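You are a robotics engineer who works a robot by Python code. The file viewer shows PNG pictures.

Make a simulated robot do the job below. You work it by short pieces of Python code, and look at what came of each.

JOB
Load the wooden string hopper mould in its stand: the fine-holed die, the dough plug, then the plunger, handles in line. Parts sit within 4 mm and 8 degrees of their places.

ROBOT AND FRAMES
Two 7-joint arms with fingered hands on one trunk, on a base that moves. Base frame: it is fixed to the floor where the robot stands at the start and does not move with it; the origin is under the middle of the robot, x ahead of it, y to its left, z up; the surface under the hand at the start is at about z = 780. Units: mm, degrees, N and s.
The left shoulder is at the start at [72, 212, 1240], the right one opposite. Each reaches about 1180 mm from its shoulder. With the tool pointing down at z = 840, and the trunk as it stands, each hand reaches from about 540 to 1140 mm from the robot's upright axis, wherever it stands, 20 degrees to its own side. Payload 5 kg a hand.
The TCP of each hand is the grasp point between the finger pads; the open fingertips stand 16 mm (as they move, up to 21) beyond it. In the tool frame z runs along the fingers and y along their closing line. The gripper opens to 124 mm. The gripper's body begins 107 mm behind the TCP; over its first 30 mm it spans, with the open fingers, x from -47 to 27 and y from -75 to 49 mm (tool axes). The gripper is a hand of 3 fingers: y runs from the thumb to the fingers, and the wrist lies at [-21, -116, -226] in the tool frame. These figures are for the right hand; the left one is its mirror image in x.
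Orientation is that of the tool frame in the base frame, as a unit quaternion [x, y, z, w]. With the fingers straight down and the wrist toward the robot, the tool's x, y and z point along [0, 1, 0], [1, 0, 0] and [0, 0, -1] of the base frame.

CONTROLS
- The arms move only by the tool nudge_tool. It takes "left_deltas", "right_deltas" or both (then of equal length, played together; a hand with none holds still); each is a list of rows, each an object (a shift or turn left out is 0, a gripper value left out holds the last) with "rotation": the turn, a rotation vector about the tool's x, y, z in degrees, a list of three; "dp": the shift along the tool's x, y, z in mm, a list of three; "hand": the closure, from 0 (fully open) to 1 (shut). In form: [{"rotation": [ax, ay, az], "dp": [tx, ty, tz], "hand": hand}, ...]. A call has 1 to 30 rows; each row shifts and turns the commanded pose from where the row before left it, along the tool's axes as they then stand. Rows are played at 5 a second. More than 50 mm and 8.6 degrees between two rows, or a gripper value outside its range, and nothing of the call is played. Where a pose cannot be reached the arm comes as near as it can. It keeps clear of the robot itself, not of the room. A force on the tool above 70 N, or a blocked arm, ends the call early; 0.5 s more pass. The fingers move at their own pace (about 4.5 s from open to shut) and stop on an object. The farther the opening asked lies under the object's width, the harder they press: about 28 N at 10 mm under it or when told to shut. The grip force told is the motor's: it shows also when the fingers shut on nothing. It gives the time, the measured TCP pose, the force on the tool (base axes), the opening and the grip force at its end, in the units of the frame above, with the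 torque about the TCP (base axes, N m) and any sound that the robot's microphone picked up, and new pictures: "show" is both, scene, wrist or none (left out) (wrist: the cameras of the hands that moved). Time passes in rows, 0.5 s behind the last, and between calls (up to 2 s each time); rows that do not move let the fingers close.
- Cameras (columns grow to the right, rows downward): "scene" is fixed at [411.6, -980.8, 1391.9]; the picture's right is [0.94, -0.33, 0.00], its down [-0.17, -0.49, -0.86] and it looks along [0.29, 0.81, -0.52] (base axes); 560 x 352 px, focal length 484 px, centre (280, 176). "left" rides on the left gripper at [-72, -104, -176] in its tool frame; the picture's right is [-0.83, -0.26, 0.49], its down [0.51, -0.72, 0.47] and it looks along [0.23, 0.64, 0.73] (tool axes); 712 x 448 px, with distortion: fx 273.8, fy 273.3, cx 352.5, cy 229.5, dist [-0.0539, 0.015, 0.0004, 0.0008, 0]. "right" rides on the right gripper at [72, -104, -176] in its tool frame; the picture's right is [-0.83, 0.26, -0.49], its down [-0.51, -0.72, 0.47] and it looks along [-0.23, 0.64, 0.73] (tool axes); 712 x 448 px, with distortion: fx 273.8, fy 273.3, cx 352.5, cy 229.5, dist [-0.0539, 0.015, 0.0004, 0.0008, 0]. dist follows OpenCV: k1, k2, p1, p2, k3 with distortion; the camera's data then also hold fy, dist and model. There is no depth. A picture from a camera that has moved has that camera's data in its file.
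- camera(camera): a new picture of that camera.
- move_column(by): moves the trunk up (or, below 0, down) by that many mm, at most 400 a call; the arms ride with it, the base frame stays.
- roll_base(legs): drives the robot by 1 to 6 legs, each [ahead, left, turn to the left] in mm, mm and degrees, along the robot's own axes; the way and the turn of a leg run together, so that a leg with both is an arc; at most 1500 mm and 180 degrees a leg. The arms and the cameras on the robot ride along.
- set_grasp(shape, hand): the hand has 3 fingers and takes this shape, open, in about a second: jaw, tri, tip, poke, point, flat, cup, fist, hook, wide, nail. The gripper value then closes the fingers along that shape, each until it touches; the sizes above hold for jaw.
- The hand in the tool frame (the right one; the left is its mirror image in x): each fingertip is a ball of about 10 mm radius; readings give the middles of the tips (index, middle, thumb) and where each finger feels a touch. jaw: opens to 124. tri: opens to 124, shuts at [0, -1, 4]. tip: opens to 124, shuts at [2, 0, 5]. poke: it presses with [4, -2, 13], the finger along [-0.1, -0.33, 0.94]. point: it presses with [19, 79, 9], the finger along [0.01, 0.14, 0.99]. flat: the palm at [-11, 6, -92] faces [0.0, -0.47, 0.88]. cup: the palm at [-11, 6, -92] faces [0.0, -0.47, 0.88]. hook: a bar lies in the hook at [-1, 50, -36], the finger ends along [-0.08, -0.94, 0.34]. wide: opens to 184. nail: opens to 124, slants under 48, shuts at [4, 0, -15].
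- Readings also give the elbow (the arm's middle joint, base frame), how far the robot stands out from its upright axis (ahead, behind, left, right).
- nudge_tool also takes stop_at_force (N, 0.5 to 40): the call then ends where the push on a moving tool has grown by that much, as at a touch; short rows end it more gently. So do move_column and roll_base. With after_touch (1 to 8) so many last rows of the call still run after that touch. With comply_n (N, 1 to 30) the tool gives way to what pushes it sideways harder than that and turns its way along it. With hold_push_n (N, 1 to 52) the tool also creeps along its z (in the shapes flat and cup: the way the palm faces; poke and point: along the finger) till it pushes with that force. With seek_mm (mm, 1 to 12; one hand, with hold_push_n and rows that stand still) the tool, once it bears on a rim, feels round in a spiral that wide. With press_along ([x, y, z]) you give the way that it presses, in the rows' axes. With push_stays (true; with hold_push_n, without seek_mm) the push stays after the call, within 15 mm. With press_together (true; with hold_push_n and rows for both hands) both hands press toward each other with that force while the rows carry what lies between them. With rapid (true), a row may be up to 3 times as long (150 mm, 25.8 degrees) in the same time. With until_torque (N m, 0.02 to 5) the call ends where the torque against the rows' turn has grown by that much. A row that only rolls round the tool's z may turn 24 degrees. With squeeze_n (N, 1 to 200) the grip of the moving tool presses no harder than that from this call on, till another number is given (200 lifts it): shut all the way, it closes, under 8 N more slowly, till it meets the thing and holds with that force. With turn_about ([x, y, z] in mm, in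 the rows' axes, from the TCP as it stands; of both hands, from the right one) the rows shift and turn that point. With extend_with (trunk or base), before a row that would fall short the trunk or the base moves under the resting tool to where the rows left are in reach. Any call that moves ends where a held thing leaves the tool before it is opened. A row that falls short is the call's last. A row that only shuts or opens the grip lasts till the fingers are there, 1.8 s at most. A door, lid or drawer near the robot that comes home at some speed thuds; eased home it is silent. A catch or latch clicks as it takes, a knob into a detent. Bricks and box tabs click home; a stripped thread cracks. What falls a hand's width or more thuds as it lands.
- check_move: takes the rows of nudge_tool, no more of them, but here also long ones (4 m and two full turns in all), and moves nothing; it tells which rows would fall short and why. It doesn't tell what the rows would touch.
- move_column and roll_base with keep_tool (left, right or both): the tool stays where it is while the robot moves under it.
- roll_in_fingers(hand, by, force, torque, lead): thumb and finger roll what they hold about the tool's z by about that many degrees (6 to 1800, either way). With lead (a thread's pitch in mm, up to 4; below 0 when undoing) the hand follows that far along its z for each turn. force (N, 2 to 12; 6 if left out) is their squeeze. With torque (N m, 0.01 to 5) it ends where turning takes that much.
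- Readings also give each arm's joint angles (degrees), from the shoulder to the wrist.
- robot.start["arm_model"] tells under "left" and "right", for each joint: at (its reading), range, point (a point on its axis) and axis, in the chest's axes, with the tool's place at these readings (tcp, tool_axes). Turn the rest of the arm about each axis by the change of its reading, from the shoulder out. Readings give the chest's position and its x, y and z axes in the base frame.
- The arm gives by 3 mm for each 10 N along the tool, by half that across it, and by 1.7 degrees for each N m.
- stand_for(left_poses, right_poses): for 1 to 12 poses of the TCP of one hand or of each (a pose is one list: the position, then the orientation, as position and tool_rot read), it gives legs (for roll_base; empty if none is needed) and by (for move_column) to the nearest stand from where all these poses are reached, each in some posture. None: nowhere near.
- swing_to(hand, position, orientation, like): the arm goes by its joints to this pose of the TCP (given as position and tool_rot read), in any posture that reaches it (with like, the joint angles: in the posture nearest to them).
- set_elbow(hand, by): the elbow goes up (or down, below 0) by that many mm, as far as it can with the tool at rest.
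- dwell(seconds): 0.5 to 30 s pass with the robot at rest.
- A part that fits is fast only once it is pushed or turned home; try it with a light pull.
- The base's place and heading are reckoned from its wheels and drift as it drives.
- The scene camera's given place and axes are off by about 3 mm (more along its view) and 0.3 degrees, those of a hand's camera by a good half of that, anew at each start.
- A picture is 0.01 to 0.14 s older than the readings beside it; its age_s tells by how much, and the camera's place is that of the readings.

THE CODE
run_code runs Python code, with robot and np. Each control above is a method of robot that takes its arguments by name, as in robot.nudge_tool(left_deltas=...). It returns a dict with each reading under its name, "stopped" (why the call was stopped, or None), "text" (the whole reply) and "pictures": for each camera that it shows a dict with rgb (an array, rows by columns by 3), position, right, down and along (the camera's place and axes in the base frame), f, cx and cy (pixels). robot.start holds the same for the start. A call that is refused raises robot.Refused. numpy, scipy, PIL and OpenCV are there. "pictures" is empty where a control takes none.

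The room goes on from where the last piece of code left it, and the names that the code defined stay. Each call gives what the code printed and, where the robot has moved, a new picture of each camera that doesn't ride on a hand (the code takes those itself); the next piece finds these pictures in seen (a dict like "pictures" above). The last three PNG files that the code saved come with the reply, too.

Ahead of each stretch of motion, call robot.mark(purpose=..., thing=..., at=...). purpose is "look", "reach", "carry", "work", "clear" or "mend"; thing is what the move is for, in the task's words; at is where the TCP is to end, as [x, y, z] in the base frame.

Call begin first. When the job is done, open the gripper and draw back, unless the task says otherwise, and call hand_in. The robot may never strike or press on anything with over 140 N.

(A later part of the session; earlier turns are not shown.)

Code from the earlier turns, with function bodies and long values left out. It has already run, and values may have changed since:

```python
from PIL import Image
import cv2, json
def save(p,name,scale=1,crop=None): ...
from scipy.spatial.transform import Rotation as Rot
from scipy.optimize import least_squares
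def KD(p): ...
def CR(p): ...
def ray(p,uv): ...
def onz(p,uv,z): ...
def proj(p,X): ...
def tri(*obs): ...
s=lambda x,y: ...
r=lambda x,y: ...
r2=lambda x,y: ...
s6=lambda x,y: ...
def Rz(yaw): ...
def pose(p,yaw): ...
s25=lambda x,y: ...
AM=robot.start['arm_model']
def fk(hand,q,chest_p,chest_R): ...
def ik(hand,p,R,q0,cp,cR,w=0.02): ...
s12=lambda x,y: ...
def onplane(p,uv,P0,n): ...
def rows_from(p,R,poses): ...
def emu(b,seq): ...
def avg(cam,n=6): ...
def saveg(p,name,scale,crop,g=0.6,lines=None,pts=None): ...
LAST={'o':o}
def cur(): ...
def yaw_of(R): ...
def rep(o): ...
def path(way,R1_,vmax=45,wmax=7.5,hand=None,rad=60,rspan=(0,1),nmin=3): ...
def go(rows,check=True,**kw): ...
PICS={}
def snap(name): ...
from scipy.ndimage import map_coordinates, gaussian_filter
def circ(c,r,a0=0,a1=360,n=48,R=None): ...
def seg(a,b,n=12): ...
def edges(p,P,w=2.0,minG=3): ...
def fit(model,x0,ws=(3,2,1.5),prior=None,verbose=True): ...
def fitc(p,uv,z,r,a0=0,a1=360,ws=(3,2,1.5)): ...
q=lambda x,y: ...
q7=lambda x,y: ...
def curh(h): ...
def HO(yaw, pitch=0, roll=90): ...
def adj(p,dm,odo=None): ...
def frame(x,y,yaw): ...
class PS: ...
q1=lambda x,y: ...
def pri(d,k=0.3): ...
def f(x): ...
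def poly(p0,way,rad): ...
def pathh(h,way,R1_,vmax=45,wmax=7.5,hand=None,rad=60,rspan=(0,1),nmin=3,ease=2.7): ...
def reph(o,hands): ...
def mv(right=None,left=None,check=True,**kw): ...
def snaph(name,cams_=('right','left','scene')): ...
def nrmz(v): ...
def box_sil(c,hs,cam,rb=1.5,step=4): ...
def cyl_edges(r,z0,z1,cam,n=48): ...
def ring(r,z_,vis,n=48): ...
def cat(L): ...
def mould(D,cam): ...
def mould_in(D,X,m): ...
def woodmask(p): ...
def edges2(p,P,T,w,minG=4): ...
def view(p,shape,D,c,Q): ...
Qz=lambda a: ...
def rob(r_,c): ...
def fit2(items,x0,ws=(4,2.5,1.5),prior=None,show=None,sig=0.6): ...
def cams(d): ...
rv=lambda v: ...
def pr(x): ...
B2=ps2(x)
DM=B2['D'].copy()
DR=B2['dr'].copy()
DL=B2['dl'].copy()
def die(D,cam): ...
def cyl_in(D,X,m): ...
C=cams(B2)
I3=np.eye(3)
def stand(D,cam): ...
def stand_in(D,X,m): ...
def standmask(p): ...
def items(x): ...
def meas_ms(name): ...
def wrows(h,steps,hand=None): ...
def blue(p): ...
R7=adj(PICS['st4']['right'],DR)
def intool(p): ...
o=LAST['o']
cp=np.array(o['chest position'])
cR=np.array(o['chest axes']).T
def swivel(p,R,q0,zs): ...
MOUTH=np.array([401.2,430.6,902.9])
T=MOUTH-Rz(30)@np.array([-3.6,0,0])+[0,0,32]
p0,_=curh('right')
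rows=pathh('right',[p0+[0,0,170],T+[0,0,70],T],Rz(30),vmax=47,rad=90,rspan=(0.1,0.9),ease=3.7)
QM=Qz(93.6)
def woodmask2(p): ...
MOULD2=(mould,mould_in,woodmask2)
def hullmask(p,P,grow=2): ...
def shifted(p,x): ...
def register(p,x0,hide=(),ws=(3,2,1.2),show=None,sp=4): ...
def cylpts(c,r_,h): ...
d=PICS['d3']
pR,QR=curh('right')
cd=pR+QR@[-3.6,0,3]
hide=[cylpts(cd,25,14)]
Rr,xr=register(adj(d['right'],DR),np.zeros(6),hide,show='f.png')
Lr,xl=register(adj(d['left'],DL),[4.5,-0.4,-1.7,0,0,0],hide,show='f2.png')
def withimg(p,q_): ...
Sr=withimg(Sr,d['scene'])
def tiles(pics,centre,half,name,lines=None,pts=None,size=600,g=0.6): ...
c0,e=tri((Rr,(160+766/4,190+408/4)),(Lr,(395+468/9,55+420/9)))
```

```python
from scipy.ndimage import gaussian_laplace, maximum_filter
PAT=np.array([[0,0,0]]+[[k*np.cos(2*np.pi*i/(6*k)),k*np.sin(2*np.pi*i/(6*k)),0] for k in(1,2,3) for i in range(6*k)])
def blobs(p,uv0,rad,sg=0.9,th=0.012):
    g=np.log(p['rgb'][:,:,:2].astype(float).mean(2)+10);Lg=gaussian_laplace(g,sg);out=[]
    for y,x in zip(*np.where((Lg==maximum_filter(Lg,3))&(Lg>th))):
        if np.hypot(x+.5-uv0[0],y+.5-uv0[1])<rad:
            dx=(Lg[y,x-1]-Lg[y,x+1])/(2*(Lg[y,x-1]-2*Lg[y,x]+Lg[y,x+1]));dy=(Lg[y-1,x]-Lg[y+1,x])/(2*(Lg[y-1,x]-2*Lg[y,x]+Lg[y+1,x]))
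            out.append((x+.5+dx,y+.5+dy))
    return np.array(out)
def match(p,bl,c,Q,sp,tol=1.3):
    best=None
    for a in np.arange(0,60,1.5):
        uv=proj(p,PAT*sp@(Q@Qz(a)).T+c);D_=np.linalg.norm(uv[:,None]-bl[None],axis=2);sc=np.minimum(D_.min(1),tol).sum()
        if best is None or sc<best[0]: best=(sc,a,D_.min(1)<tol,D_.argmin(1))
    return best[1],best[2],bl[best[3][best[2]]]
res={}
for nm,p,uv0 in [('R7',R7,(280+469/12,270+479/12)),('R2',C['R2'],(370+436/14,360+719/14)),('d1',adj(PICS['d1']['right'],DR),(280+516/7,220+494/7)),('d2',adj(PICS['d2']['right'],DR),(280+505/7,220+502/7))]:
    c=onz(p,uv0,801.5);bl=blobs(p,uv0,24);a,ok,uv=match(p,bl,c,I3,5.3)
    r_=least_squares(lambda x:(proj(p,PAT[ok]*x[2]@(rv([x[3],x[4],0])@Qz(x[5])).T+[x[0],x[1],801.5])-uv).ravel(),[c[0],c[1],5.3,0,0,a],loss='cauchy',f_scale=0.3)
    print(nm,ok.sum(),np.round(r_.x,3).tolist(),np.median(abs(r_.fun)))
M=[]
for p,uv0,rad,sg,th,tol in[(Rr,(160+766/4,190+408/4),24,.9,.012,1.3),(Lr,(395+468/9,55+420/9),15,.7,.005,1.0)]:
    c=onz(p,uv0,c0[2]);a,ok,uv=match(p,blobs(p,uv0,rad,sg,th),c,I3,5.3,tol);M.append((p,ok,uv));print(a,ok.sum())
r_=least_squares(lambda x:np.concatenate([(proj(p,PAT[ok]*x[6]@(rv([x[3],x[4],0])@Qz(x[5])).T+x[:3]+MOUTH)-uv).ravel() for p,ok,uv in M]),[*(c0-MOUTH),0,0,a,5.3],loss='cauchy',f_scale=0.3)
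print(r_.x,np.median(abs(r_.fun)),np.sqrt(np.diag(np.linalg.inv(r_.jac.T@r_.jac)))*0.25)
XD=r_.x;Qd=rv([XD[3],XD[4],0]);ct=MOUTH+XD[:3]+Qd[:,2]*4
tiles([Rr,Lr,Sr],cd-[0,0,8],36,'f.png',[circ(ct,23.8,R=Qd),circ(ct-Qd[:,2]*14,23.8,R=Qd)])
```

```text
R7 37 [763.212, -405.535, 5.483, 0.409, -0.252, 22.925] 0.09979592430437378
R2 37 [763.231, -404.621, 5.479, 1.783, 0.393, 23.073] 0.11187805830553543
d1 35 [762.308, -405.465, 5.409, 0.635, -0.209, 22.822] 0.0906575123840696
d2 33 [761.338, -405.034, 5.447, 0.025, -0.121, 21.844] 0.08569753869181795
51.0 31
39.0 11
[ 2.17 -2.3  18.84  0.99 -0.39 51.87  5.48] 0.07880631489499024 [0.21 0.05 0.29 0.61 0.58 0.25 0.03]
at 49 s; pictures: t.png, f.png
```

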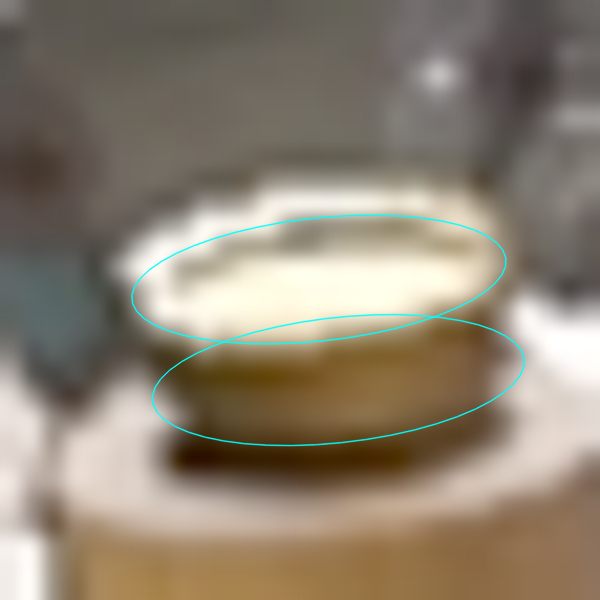

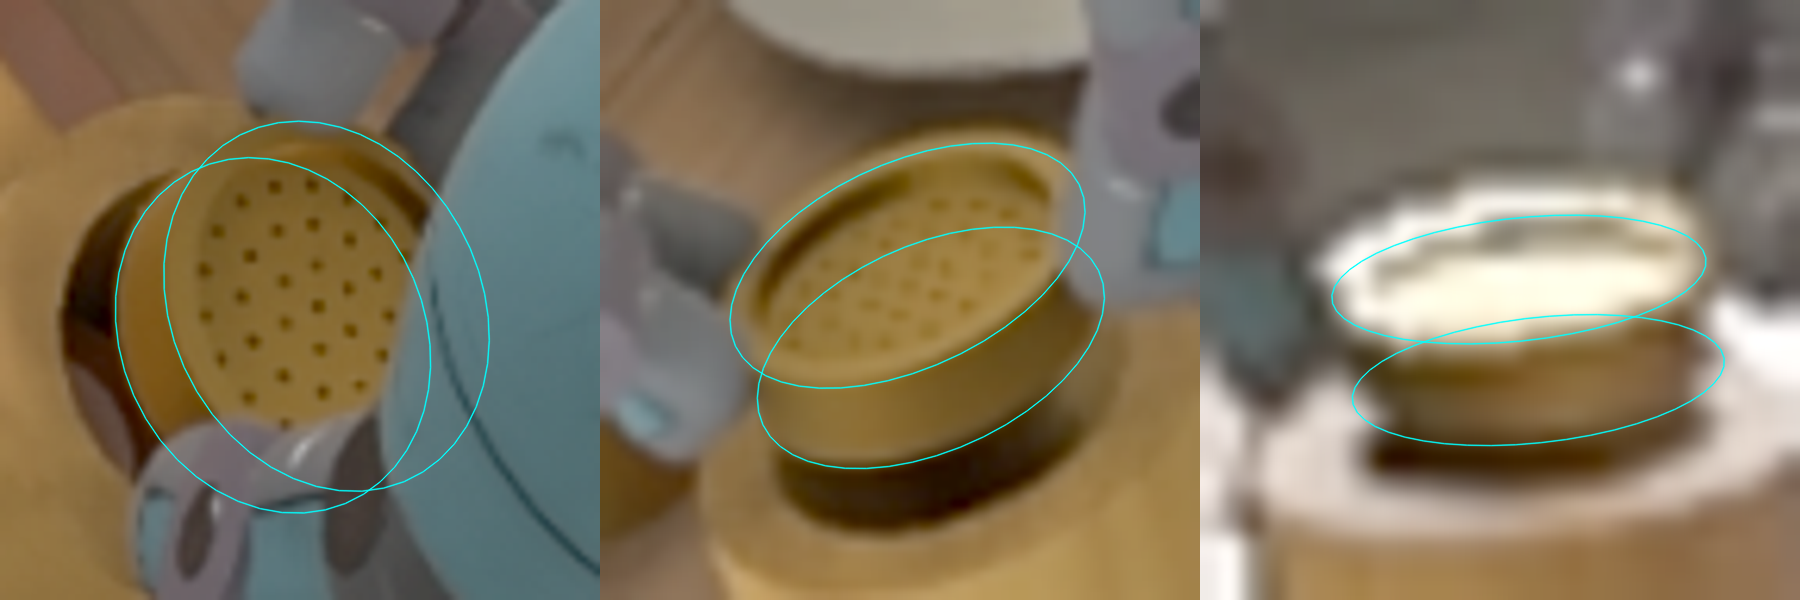

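```python
def die_pose(Rr,Lr,uv0,zg,scan=True):
    c=onz(Rr,uv0,zg);a,ok,uv=match(Rr,blobs(Rr,uv0,24),c,I3,5.45)
    r_=least_squares(lambda x:(proj(Rr,PAT[ok]*x[2]@(rv([x[3],x[4],0])@Qz(x[5])).T+[x[0],x[1],zg])-uv).ravel(),[c[0],c[1],5.45,0,0,a],loss='cauchy',f_scale=0.3);x=r_.x
    P=PAT*x[2]@(rv([x[3],x[4],0])@Qz(x[5])).T+[x[0],x[1],zg];o_=np.array(Rr['position'])
    Lg=gaussian_laplace(np.log(Lr['rgb'][:,:,:2].astype(float).mean(2)+10),0.7).clip(-.02,.02);out=[]
    for k in np.arange(0.97,1.03,0.0005):
        Pk=o_+(P-o_)*k;u=proj(Lr,Pk[:19])-0.5;out.append((map_coordinates(Lg,[u[:,1],u[:,0]],order=3).mean(),k))
    sc,k=max(out);c=o_+(P[0]-o_)*k
    print('holes',ok.sum(),'plate centre - mouth',c-MOUTH,'spacing %.3f'%(x[2]*k),'tilt',x[3:5],'score %.4f'%sc,[round(v[0],3) for v in out[::8]])
    return c,rv([x[3],x[4],0])
c,Qd=die_pose(Rr,Lr,(160+766/4,190+408/4),c0[2])
def die2(D,cam): return cat(cyl_edges(D[0],-D[1],0,cam))
x=fit2(lambda x:[(p,(die2,cyl_in,woodmask2),[x[0],x[1]],c+rv([x[3],x[4],0])[:,2]*x[2],rv([x[3],x[4],0])) for p in(Rr,Lr)],[23.5,14,4,0.5,0],(1.5,1),prior=lambda x:(x[3:]-[0.5,-0.3])/0.7,show='f2.png');print(x,fit2.sd)
Qd=rv([x[3],x[4],0]);ct=c+Qd[:,2]*x[2];print('bottom - mouth',ct-Qd[:,2]*x[1]-MOUTH);XDD=x
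tiles([Rr,Lr,Sr],cd-[0,0,8],36,'f.png',[circ(ct,x[0],R=Qd),circ(ct-Qd[:,2]*x[1],x[0],R=Qd)])
```

```text
holes 31 plate centre - mouth [ 2.15 -2.31 18.87] spacing 5.489 tilt [ 1.04 -0.08] score 0.0224 [np.float64(-0.015), np.float64(-0.007), np.float64(0.0), np.float64(0.002), np.float64(-0.002), np.float64(-0.009), np.float64(-0.018), np.float64(-0.021), np.float64(-0.016), np.float64(-0.001), np.float64(0.015), np.float64(0.022), np.float64(0.017), np.float64(0.002), np.float64(-0.012), np.float64(-0.021)]
   med px 0.13 n [21, 41]
[24.23 10.41  1.82  0.35 -0.24] [0.17 0.73 0.43 0.63 0.65]
bottom - mouth [ 2.18 -2.25 10.28]
at 49 s; pictures: f2.png, t.png, f.png
```

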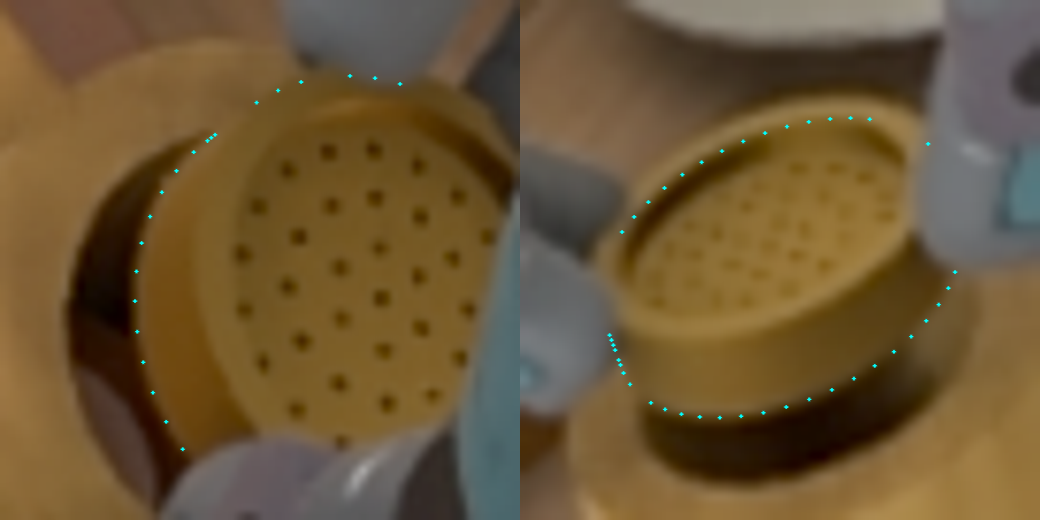

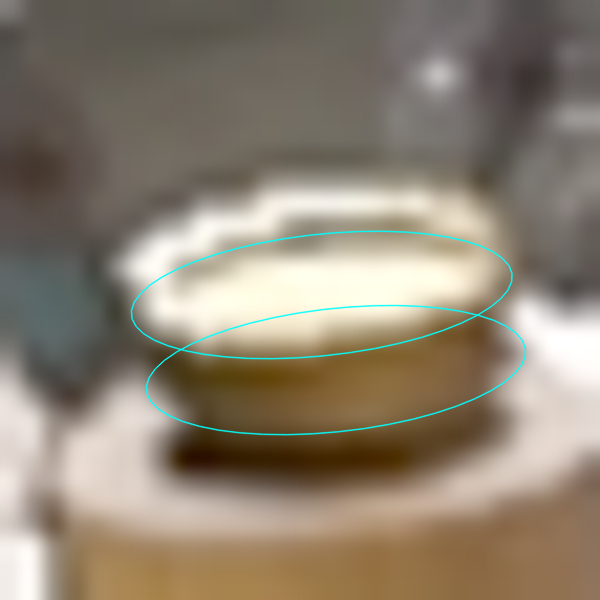

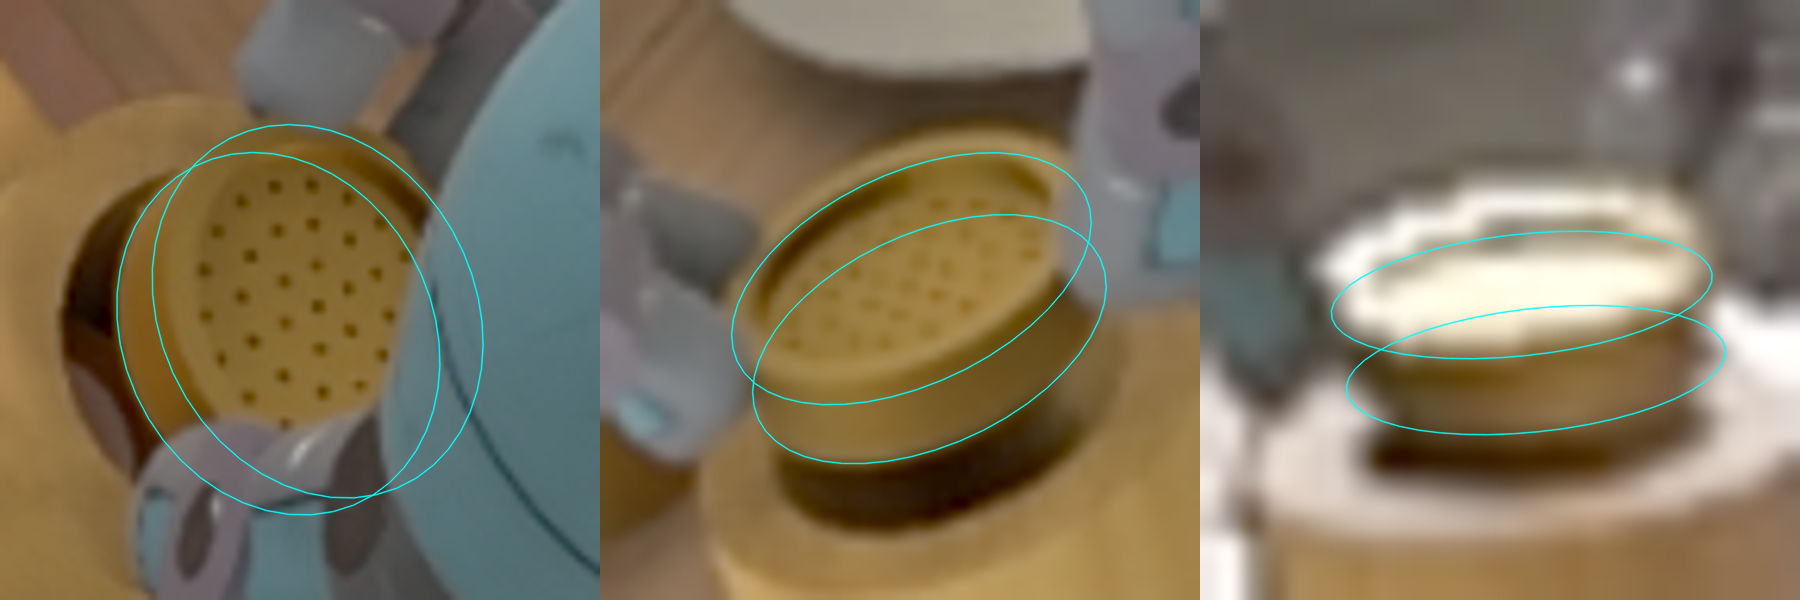

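```python
robot.mark(purpose='carry',thing='fine-holed die',at=[398.7,435.4,917])
mv(right=wrows('right',[(-1.3,1.5,-3),(-0.7,0.8,-3),(0,0,-1.8)]))
def meas_die(name,zg):
    global Rr,Lr,Sr,xr,xl
    d=snaph(name);hide=[cylpts(MOUTH+[0,0,zg+5.5],25,15)]
    Rr,xr=register(adj(d['right'],DR),xr*[1,1,1,0,0,0],hide);Lr,xl=register(adj(d['left'],DL),xl,hide);Sr=withimg(Sr,d['scene'])
    c,Qd=die_pose(Rr,Lr,(160+766/4,190+408/4),MOUTH[2]+zg)
    tiles([Rr,Lr,Sr],MOUTH+[0,0,8],42,'f.png');return c
c=meas_die('d4',11)
```

```text
t 50.0 stopped: None chest [-182.8, 59.4, 1249.6]
  right p [398.2 436.  925. ] yaw 29.84 z [0.004, -0.009, -1.0] F [0.1, -0.5, -2.1] T [0.02, 0.0, 0.01] w 40.7 gf 11.6
     tips [[9.2, 29.5, 3.5], [-14.7, 31.2, 4.3], [-0.6, -31.3, 4.1]] q [-42.3, 139.0, 52.3, 116.1, 53.3, -66.1, 104.3] elbow [450.2, -9.0, 1354.0]
   >> right_touch: [[6.0, 22.9, 4.8], [-13.3, 22.1, 5.3], [-0.6, -22.8, 4.2]]
   med px 0.12 n [89]
   reg [ 1.95 -0.5  -2.15 -0.02 -0.08  0.11] [0.23 0.21 0.35 0.17 0.22 0.1 ]
   med px 0.11 n [77]
   reg [ 2.33 -1.68 -0.6  -0.09 -0.07  0.11] [0.68 0.5  0.86 0.2  0.27 0.18]
holes 31 plate centre - mouth [ 1.23  1.37 10.  ] spacing 5.496 tilt [ 1.19 -0.07] score 0.0216 [np.float64(0.004), np.float64(-0.0), np.float64(-0.007), np.float64(-0.015), np.float64(-0.02), np.float64(-0.019), np.float64(-0.01), np.float64(0.004), np.float64(0.018), np.float64(0.021), np.float64(0.014), np.float64(0.0), np.float64(-0.013), np.float64(-0.02), np.float64(-0.019), np.float64(-0.013)]
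at 50 s; pictures: scene, t.png, f.png
```

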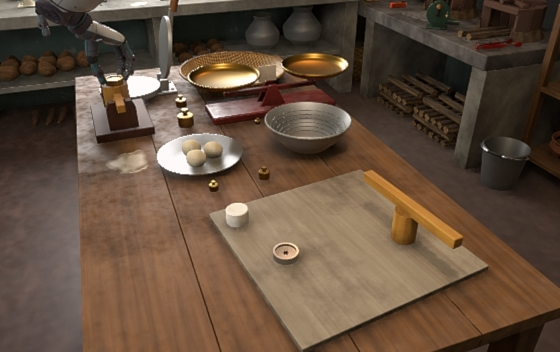

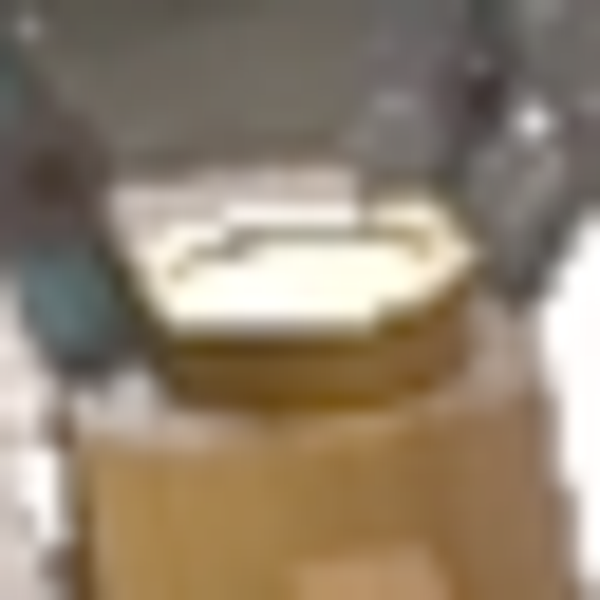

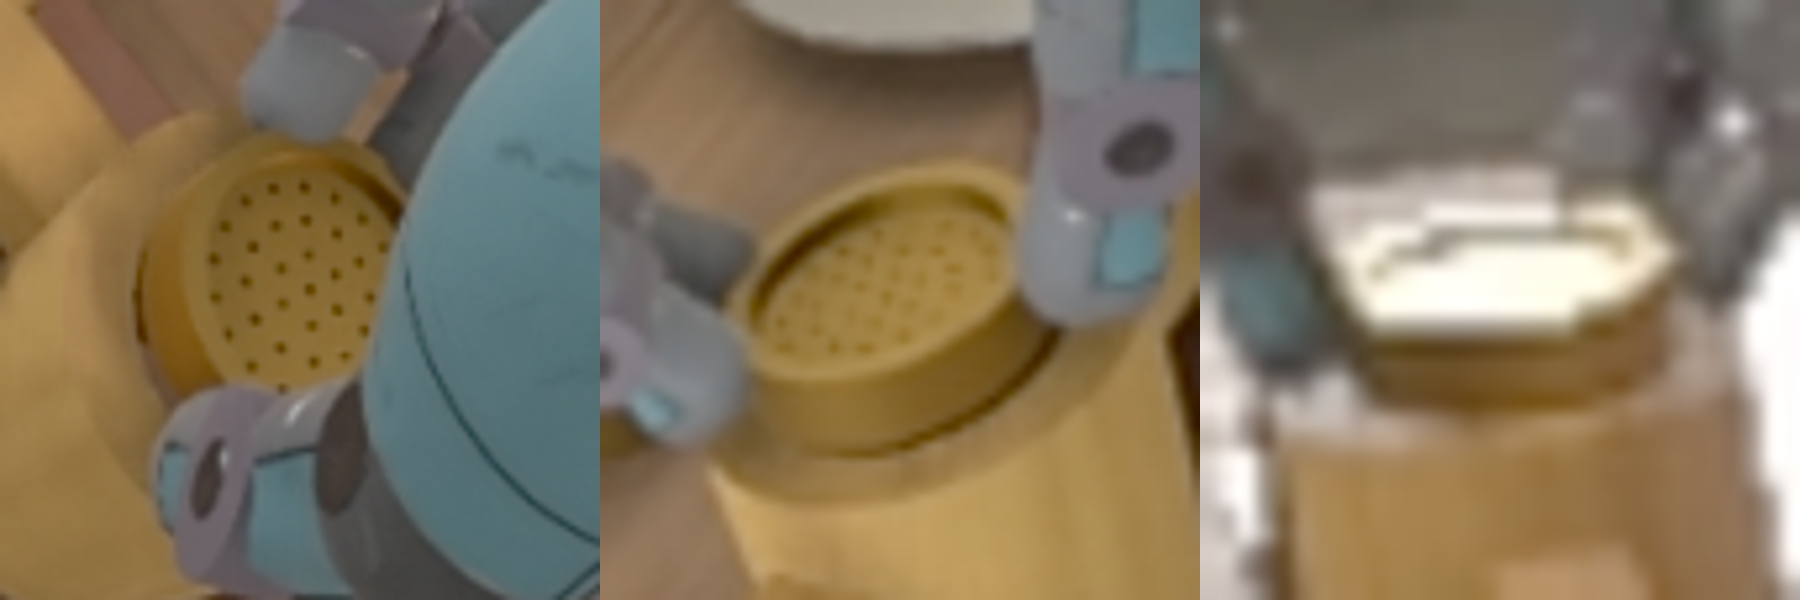

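```python
c=meas_die('d5',10)
def imshift(a,b,box,mask=None):
    x0_,y0_,x1_,y1_=box;A=cv2.cvtColor(a[y0_:y1_,x0_:x1_],cv2.COLOR_RGB2GRAY).astype(np.float32);B_=cv2.cvtColor(b[y0_:y1_,x0_:x1_],cv2.COLOR_RGB2GRAY).astype(np.float32)
    W=np.eye(2,3,dtype=np.float32);cc,W=cv2.findTransformECC(A,B_,W,cv2.MOTION_TRANSLATION,(3,100,1e-6),None,3);return W[:,2],round(cc,3)
for k in('d3','d4','d5'):
    print(k,'left shift',imshift(PICS['st4']['left']['rgb'],PICS[k]['left']['rgb'],(395,140,560,240)),np.array(PICS[k]['left']['position']),'right',np.array(PICS[k]['right']['position']),imshift(PICS['d4']['right']['rgb'],PICS[k]['right']['rgb'],(200,190,300,340)))
tiles([Rr,Lr,Sr],MOUTH+[0,0,8],42,'f2.png',[circ(c+[0,0,5.5],23.8),circ(MOUTH,DM[0]),circ(MOUTH,DM[1])])
```

```text
med px 0.13 n [89]
   reg [ 1.96 -0.52 -2.13 -0.01 -0.08  0.11] [0.23 0.21 0.35 0.17 0.22 0.1 ]
   med px 0.11 n [76]
   reg [ 2.33 -1.68 -0.56 -0.1  -0.07  0.11] [0.68 0.5  0.85 0.2  0.27 0.18]
holes 31 plate centre - mouth [ 1.17  1.36 10.09] spacing 5.495 tilt [ 1.16 -0.02] score 0.0217 [np.float64(-0.002), np.float64(-0.01), np.float64(-0.017), np.float64(-0.02), np.float64(-0.017), np.float64(-0.005), np.float64(0.011), np.float64(0.021), np.float64(0.02), np.float64(0.009), np.float64(-0.006), np.float64(-0.017), np.float64(-0.02), np.float64(-0.017), np.float64(-0.009), np.float64(-0.002)]
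d3 left shift (array([-0.59, -0.2 ], dtype=float32), 0.948) [ 145.   667.7 1171.9] right [ 272.1  445.  1107.2] (array([-5.49,  1.46], dtype=float32), 0.995)
d4 left shift (array([-0.64, -0.14], dtype=float32), 0.949) [ 145.6  667.8 1172.9] right [ 270.9  447.6 1099.6] (array([-0., -0.], dtype=float32), 1.0)
d5 left shift (array([-0.63, -0.13], dtype=float32), 0.949) [ 145.6  667.8 1172.9] right [ 270.9  447.6 1099.6] (array([0., 0.], dtype=float32), 1.0)
at 50 s; pictures: f.png, t.png, f2.png
```

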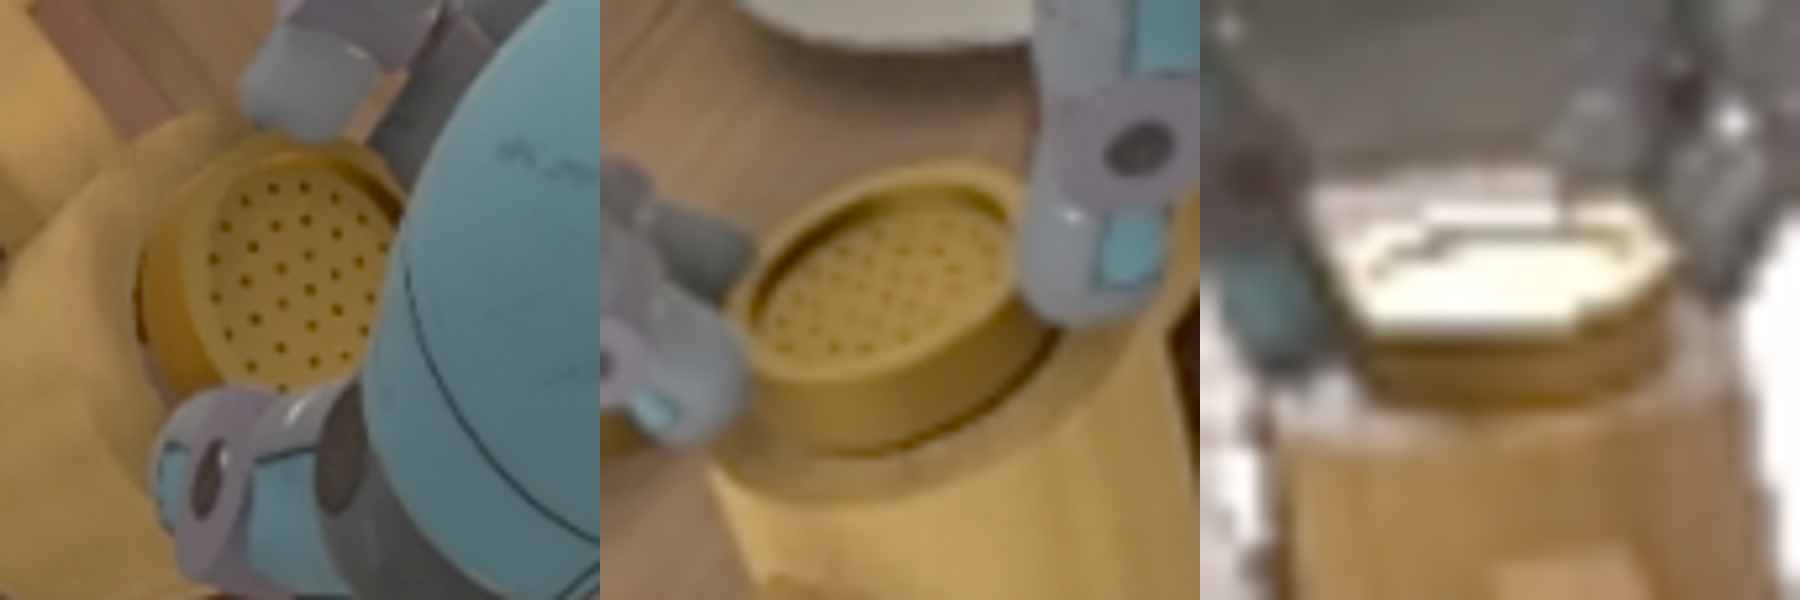

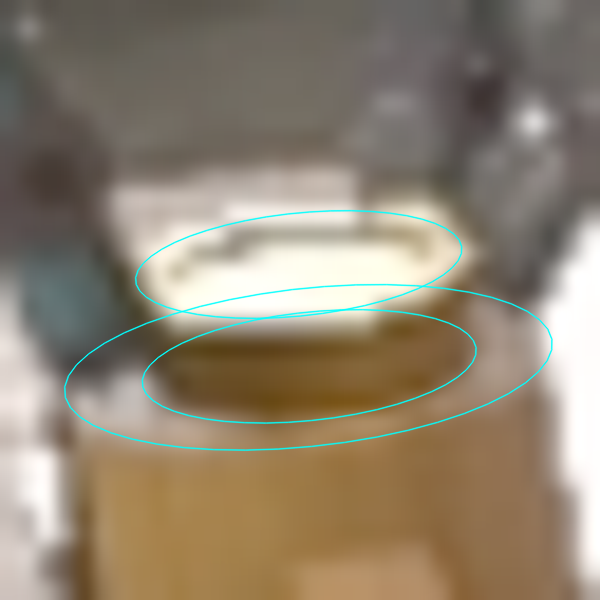

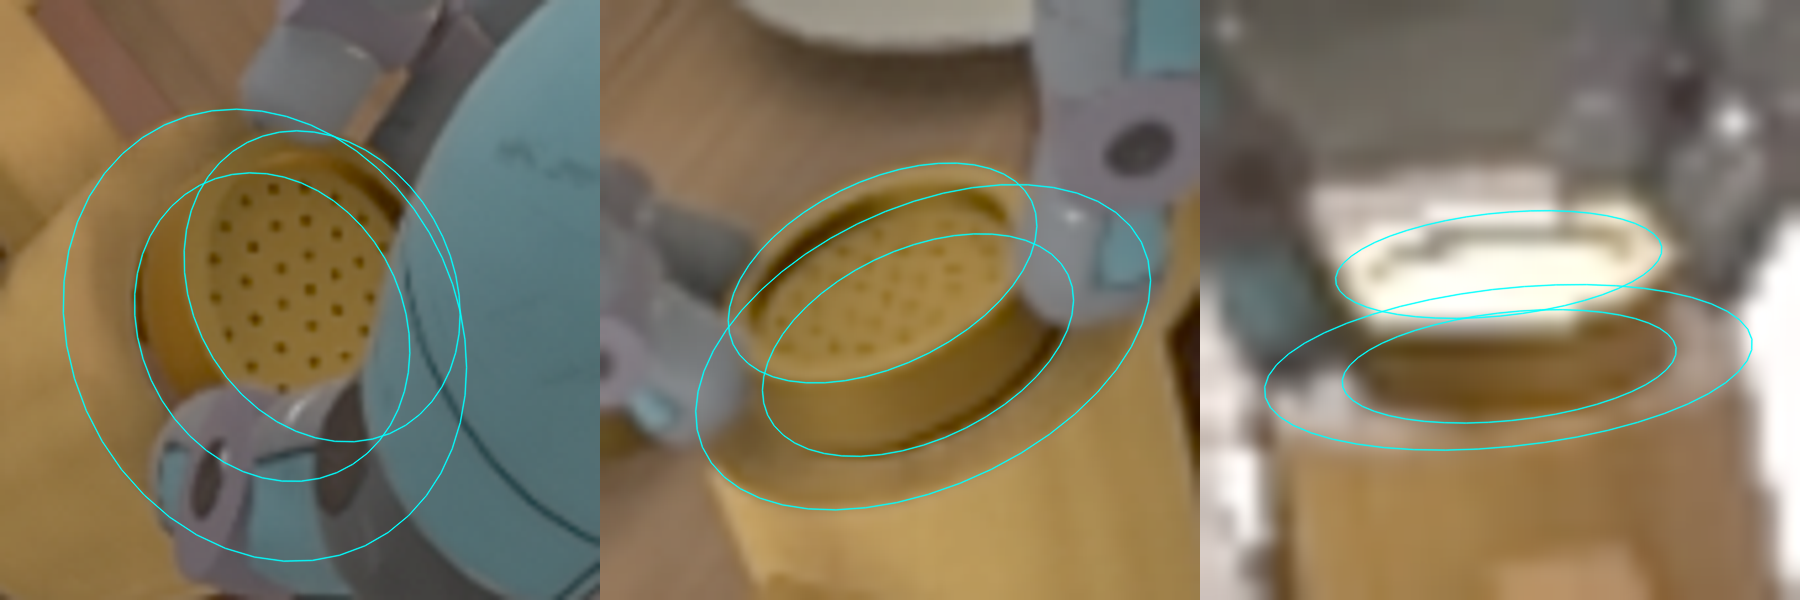

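```python
mv(right=wrows('right',[(-1.1,-1.3,-0.2),(0,0,0)]))
c=meas_die('d6',10)
```

```text
t 50.5 stopped: None chest [-182.9, 59.6, 1249.6]
  right p [398.  434.5 922.5] yaw 29.84 z [0.004, -0.009, -1.0] F [0.8, -0.1, -1.1] T [0.0, 0.01, -0.06] w 40.7 gf 12.4
     tips [[9.2, 29.5, 3.5], [-14.7, 31.2, 4.3], [-0.6, -31.3, 4.1]] q [-42.4, 139.0, 52.2, 116.1, 53.2, -66.1, 104.4] elbow [450.2, -9.0, 1354.0]
   >> right_touch: [[5.4, 22.7, 5.0], [-13.2, 22.8, 4.2], [-1.4, -22.2, 4.1]]
   med px 0.17 n [84]
   reg [ 2.97 -1.84 -0.99  0.11 -0.11  0.07] [0.24 0.21 0.35 0.17 0.22 0.1 ]
   med px 0.11 n [79]
   reg [ 2.43 -1.91 -0.34 -0.09 -0.07  0.1 ] [0.67 0.49 0.84 0.2  0.27 0.18]
holes 31 plate centre - mouth [0.67 0.74 9.63] spacing 5.492 tilt [ 1.13 -0.06] score 0.0217 [np.float64(-0.002), np.float64(-0.007), np.float64(-0.013), np.float64(-0.019), np.float64(-0.02), np.float64(-0.013), np.float64(0.001), np.float64(0.015), np.float64(0.022), np.float64(0.017), np.float64(0.004), np.float64(-0.011), np.float64(-0.02), np.float64(-0.021), np.float64(-0.017), np.float64(-0.01)]
at 51 s; pictures: scene, t.png, f.png
```

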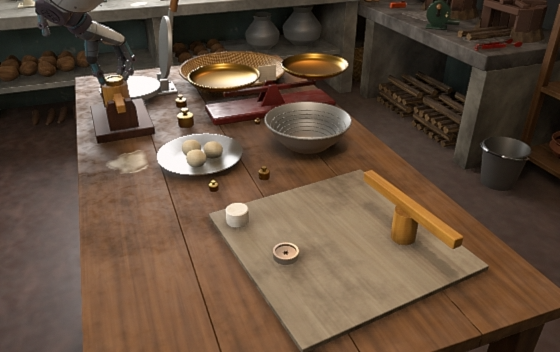

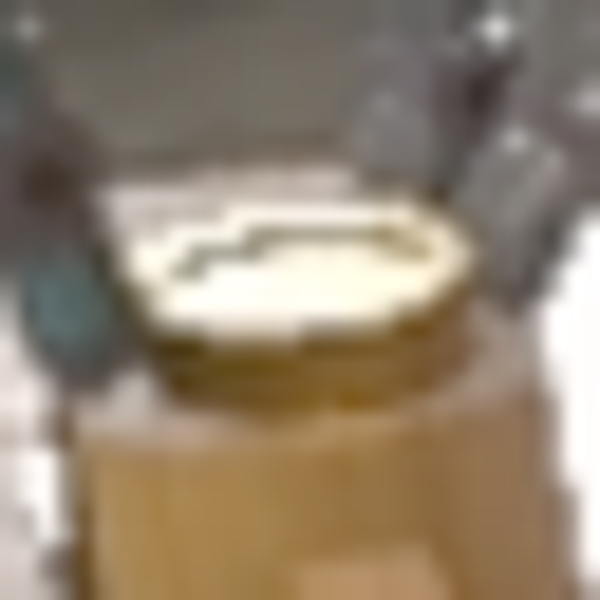

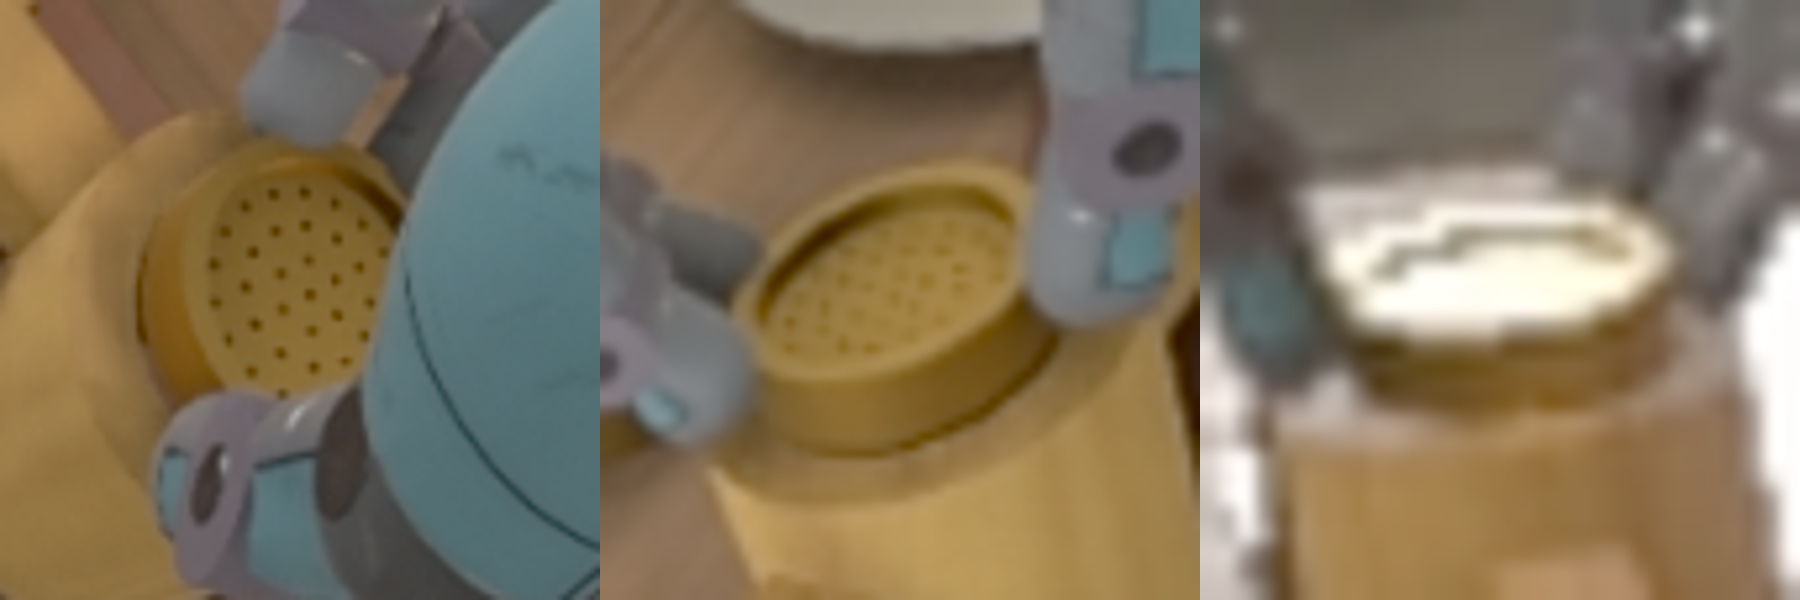

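```python
mv(right=wrows('right',[(-0.5,-0.55,0),(0,0,-0.3)]+[(0,0,-0.7)]*8),stop_at_force=3)
c=meas_die('d7',5)
```

```text
t 52.9 stopped: stopped in row 9 (right hand): the force on the tool changed by as much as was asked; the commanded pose now lies on the row's line, as far along as the tool got chest [-183.0, 59.5, 1249.6]
  right p [397.6 434.5 921. ] yaw 29.84 z [0.008, -0.007, -1.0] F [0.3, 0.8, 0.6] T [0.05, -0.04, 0.0] w 40.7 gf 11.9
     tips [[9.2, 29.5, 3.5], [-14.7, 31.2, 4.3], [-0.6, -31.3, 4.1]] q [-42.5, 139.0, 52.1, 116.4, 52.8, -66.2, 104.8] elbow [443.1, -7.6, 1351.3]
   >> right_touch: [[5.8, 22.4, 5.6], [-12.3, 24.1, 6.9], [-0.7, -22.9, 3.9]]
   >> stopped in row 9 (right hand): the force on the tool changed by as much as was asked; the commanded pose now lies on the row's line, as far along as the tool got
   med px 0.10 n [85]
   reg [ 2.21 -2.27 -1.4   0.05 -0.14  0.1 ] [0.24 0.2  0.32 0.17 0.22 0.1 ]
   med px 0.10 n [73]
   reg [ 2.54 -1.93 -0.59 -0.08 -0.07  0.09] [0.68 0.5  0.87 0.2  0.27 0.19]
holes 31 plate centre - mouth [-0.49 -0.61  7.22] spacing 5.497 tilt [ 1.35 -0.15] score 0.0224 [np.float64(-0.02), np.float64(-0.017), np.float64(-0.005), np.float64(0.011), np.float64(0.021), np.float64(0.021), np.float64(0.011), np.float64(-0.004), np.float64(-0.016), np.float64(-0.021), np.float64(-0.019), np.float64(-0.012), np.float64(-0.004), np.float64(0.002), np.float64(0.002), np.float64(-0.001)]
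at 53 s; pictures: scene, t.png, f.png
```

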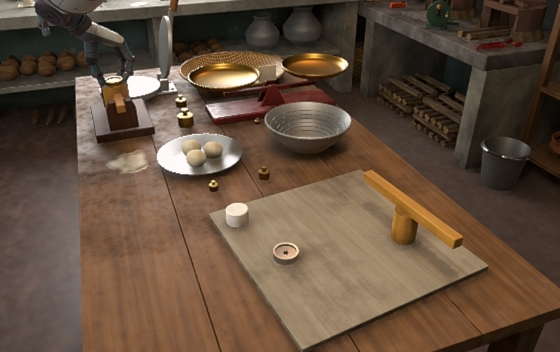

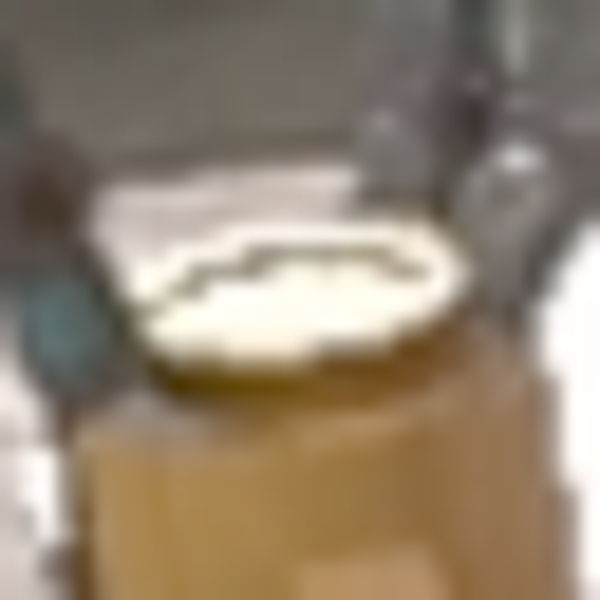

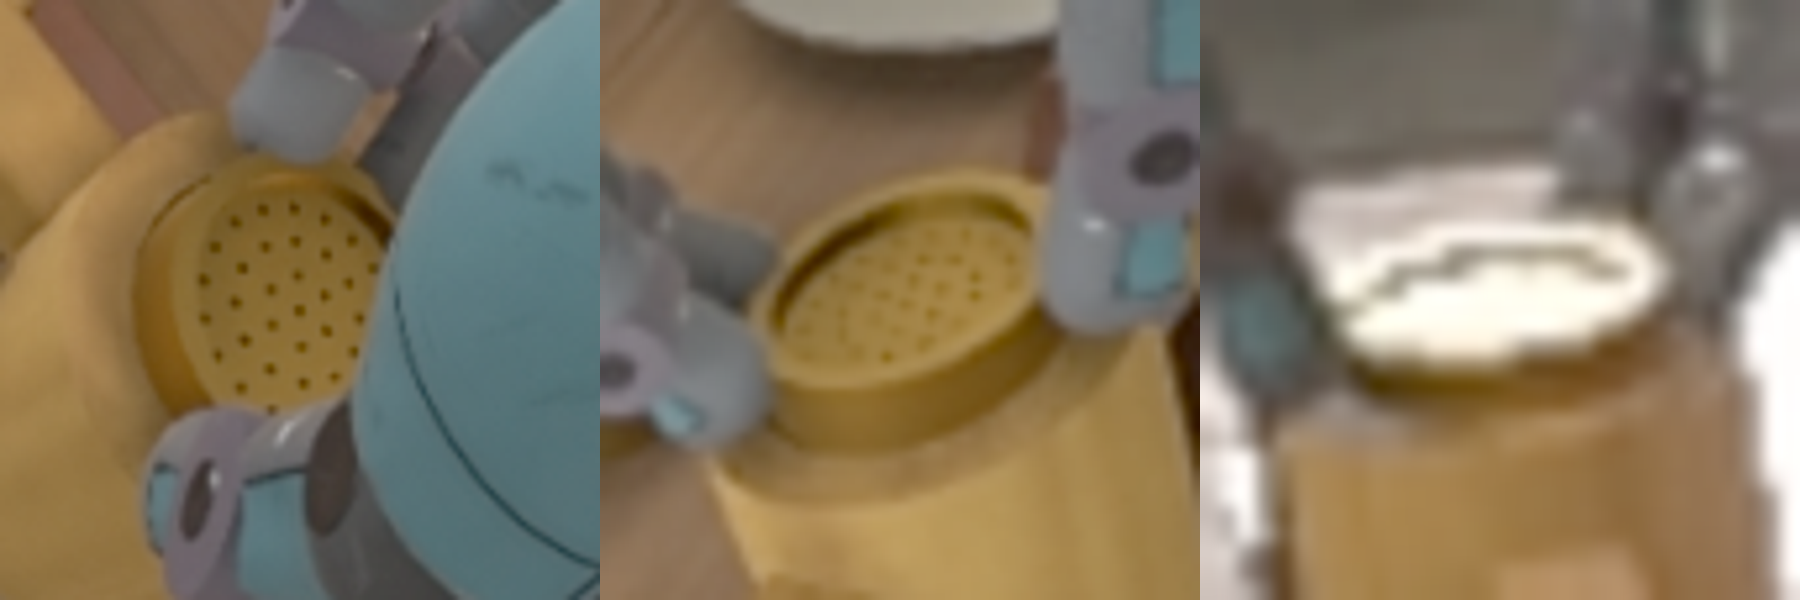

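```python
mv(right=wrows('right',[(0.45,0.55,0.35),(0,0,0),(0,0,0),(0,0,0)]))
c=meas_die('d8',7)
```

```text
t 53.7 stopped: None chest [-183.0, 59.5, 1249.6]
  right p [397.4 435.1 920.7] yaw 29.84 z [0.008, -0.007, -1.0] F [0.3, 0.8, 0.0] T [0.02, -0.03, 0.02] w 40.7 gf 12.3
     tips [[9.2, 29.5, 3.5], [-14.7, 31.2, 4.3], [-0.6, -31.3, 4.1]] q [-42.5, 139.0, 52.1, 116.2, 52.9, -66.0, 104.6] elbow [443.1, -7.6, 1351.3]
   >> left_mean force: [0.01, -0.06, 0.15]
   >> right_mean force: [-0.29, -0.39, 0.02]
   >> right_touch: [[6.1, 23.3, 4.9], [-13.6, 24.3, 5.8], [-1.5, -23.4, 4.5]]
   med px 0.11 n [84]
   reg [ 1.62 -1.99 -1.55 -0.02 -0.17 -0.  ] [0.23 0.2  0.33 0.16 0.22 0.1 ]
   med px 0.10 n [75]
   reg [ 2.33 -1.7  -0.18 -0.1  -0.07  0.14] [0.67 0.5  0.84 0.2  0.27 0.19]
holes 31 plate centre - mouth [ 0.52 -0.12  7.27] spacing 5.496 tilt [ 1.36 -0.24] score 0.0171 [np.float64(-0.008), np.float64(-0.014), np.float64(-0.019), np.float64(-0.019), np.float64(-0.012), np.float64(0.0), np.float64(0.012), np.float64(0.017), np.float64(0.013), np.float64(0.003), np.float64(-0.009), np.float64(-0.018), np.float64(-0.02), np.float64(-0.017), np.float64(-0.01), np.float64(-0.003)]
at 54 s; pictures: scene, t.png, f.png
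```

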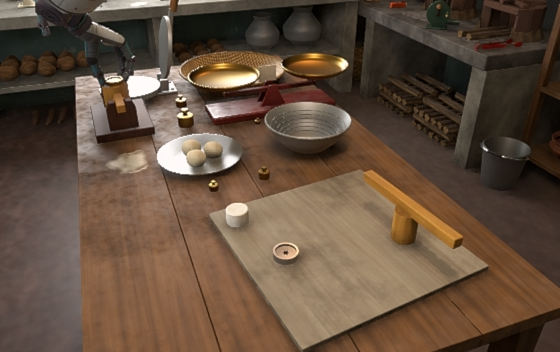

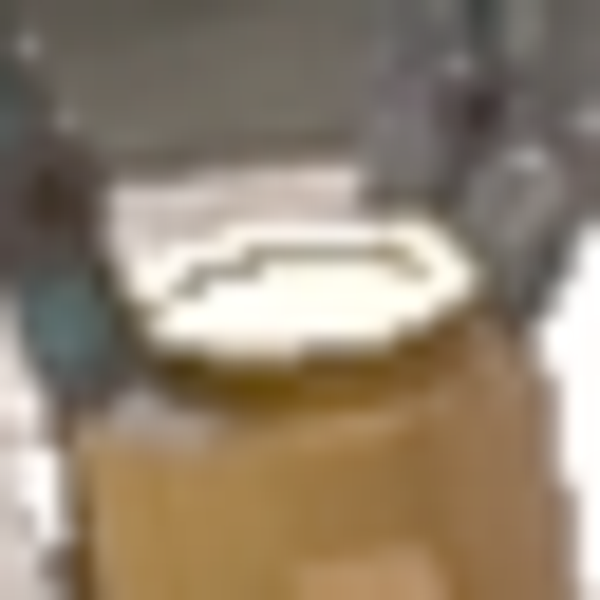

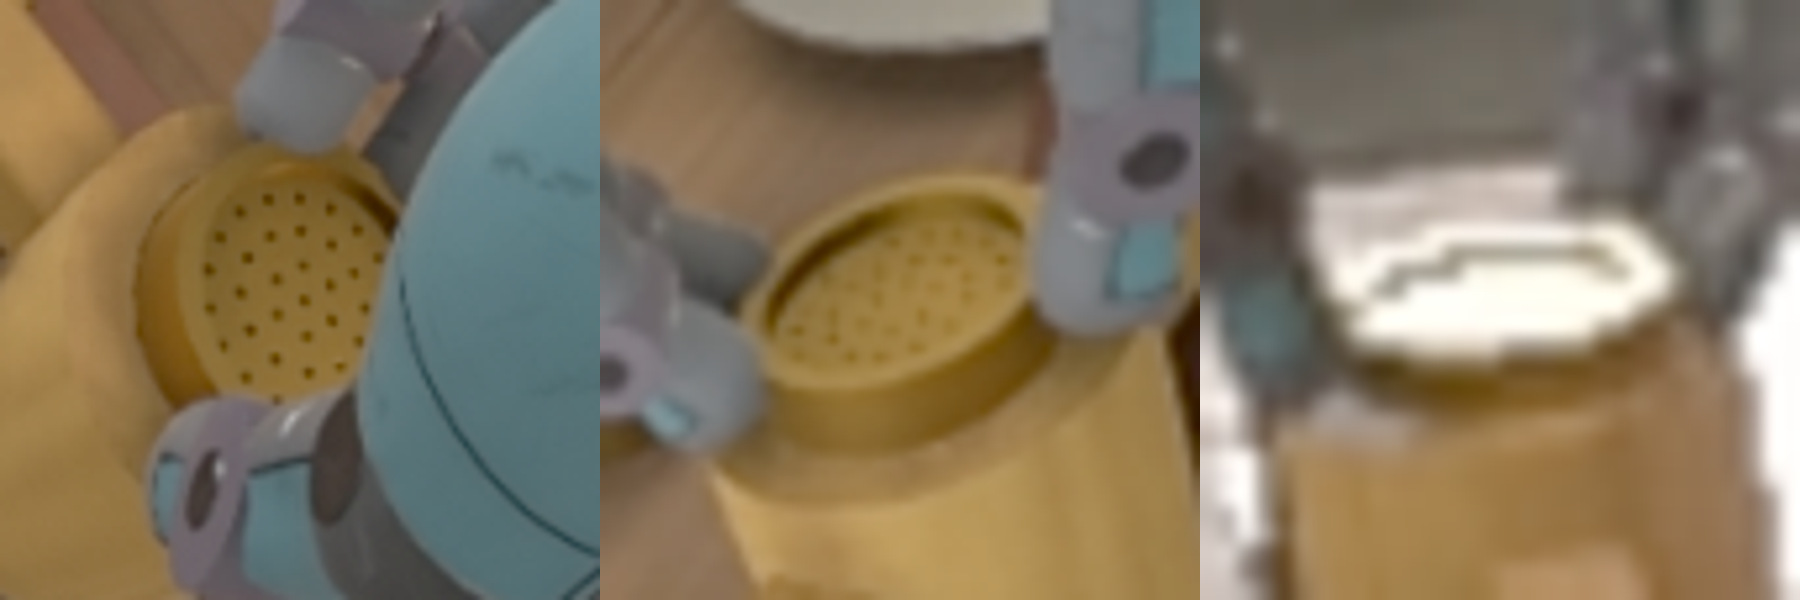

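```python
robot.mark(purpose='clear',thing='fine-holed die',at=curh('right')[0].tolist())
mv(right=[{'hand':0.52}],check=False)
d=snaph('d9');tiles([withimg(Rr,d['right']),withimg(Lr,d['left']),withimg(Sr,d['scene'])],MOUTH+[0,0,-5],55,'f.png',g=0.5)
```

```text
t 55.4 stopped: None chest [-183.0, 59.5, 1249.7]
  right p [397.5 435.2 920.7] yaw 29.84 z [0.008, -0.007, -1.0] F [-0.8, -0.4, 0.6] T [-0.01, -0.01, 0.01] w 59.1 gf 0.0
     tips [[9.2, 37.9, 5.2], [-15.8, 39.4, 5.2], [0.4, -40.7, 4.3]] q [-42.5, 139.0, 52.1, 116.1, 53.0, -66.0, 104.5] elbow [443.1, -7.6, 1351.3]
   >> left_mean force: [-0.11, 0.06, -0.14]
   >> right_mean force: [-0.17, -0.07, 0.27]
at 55 s; pictures: scene, t.png, f.png
```

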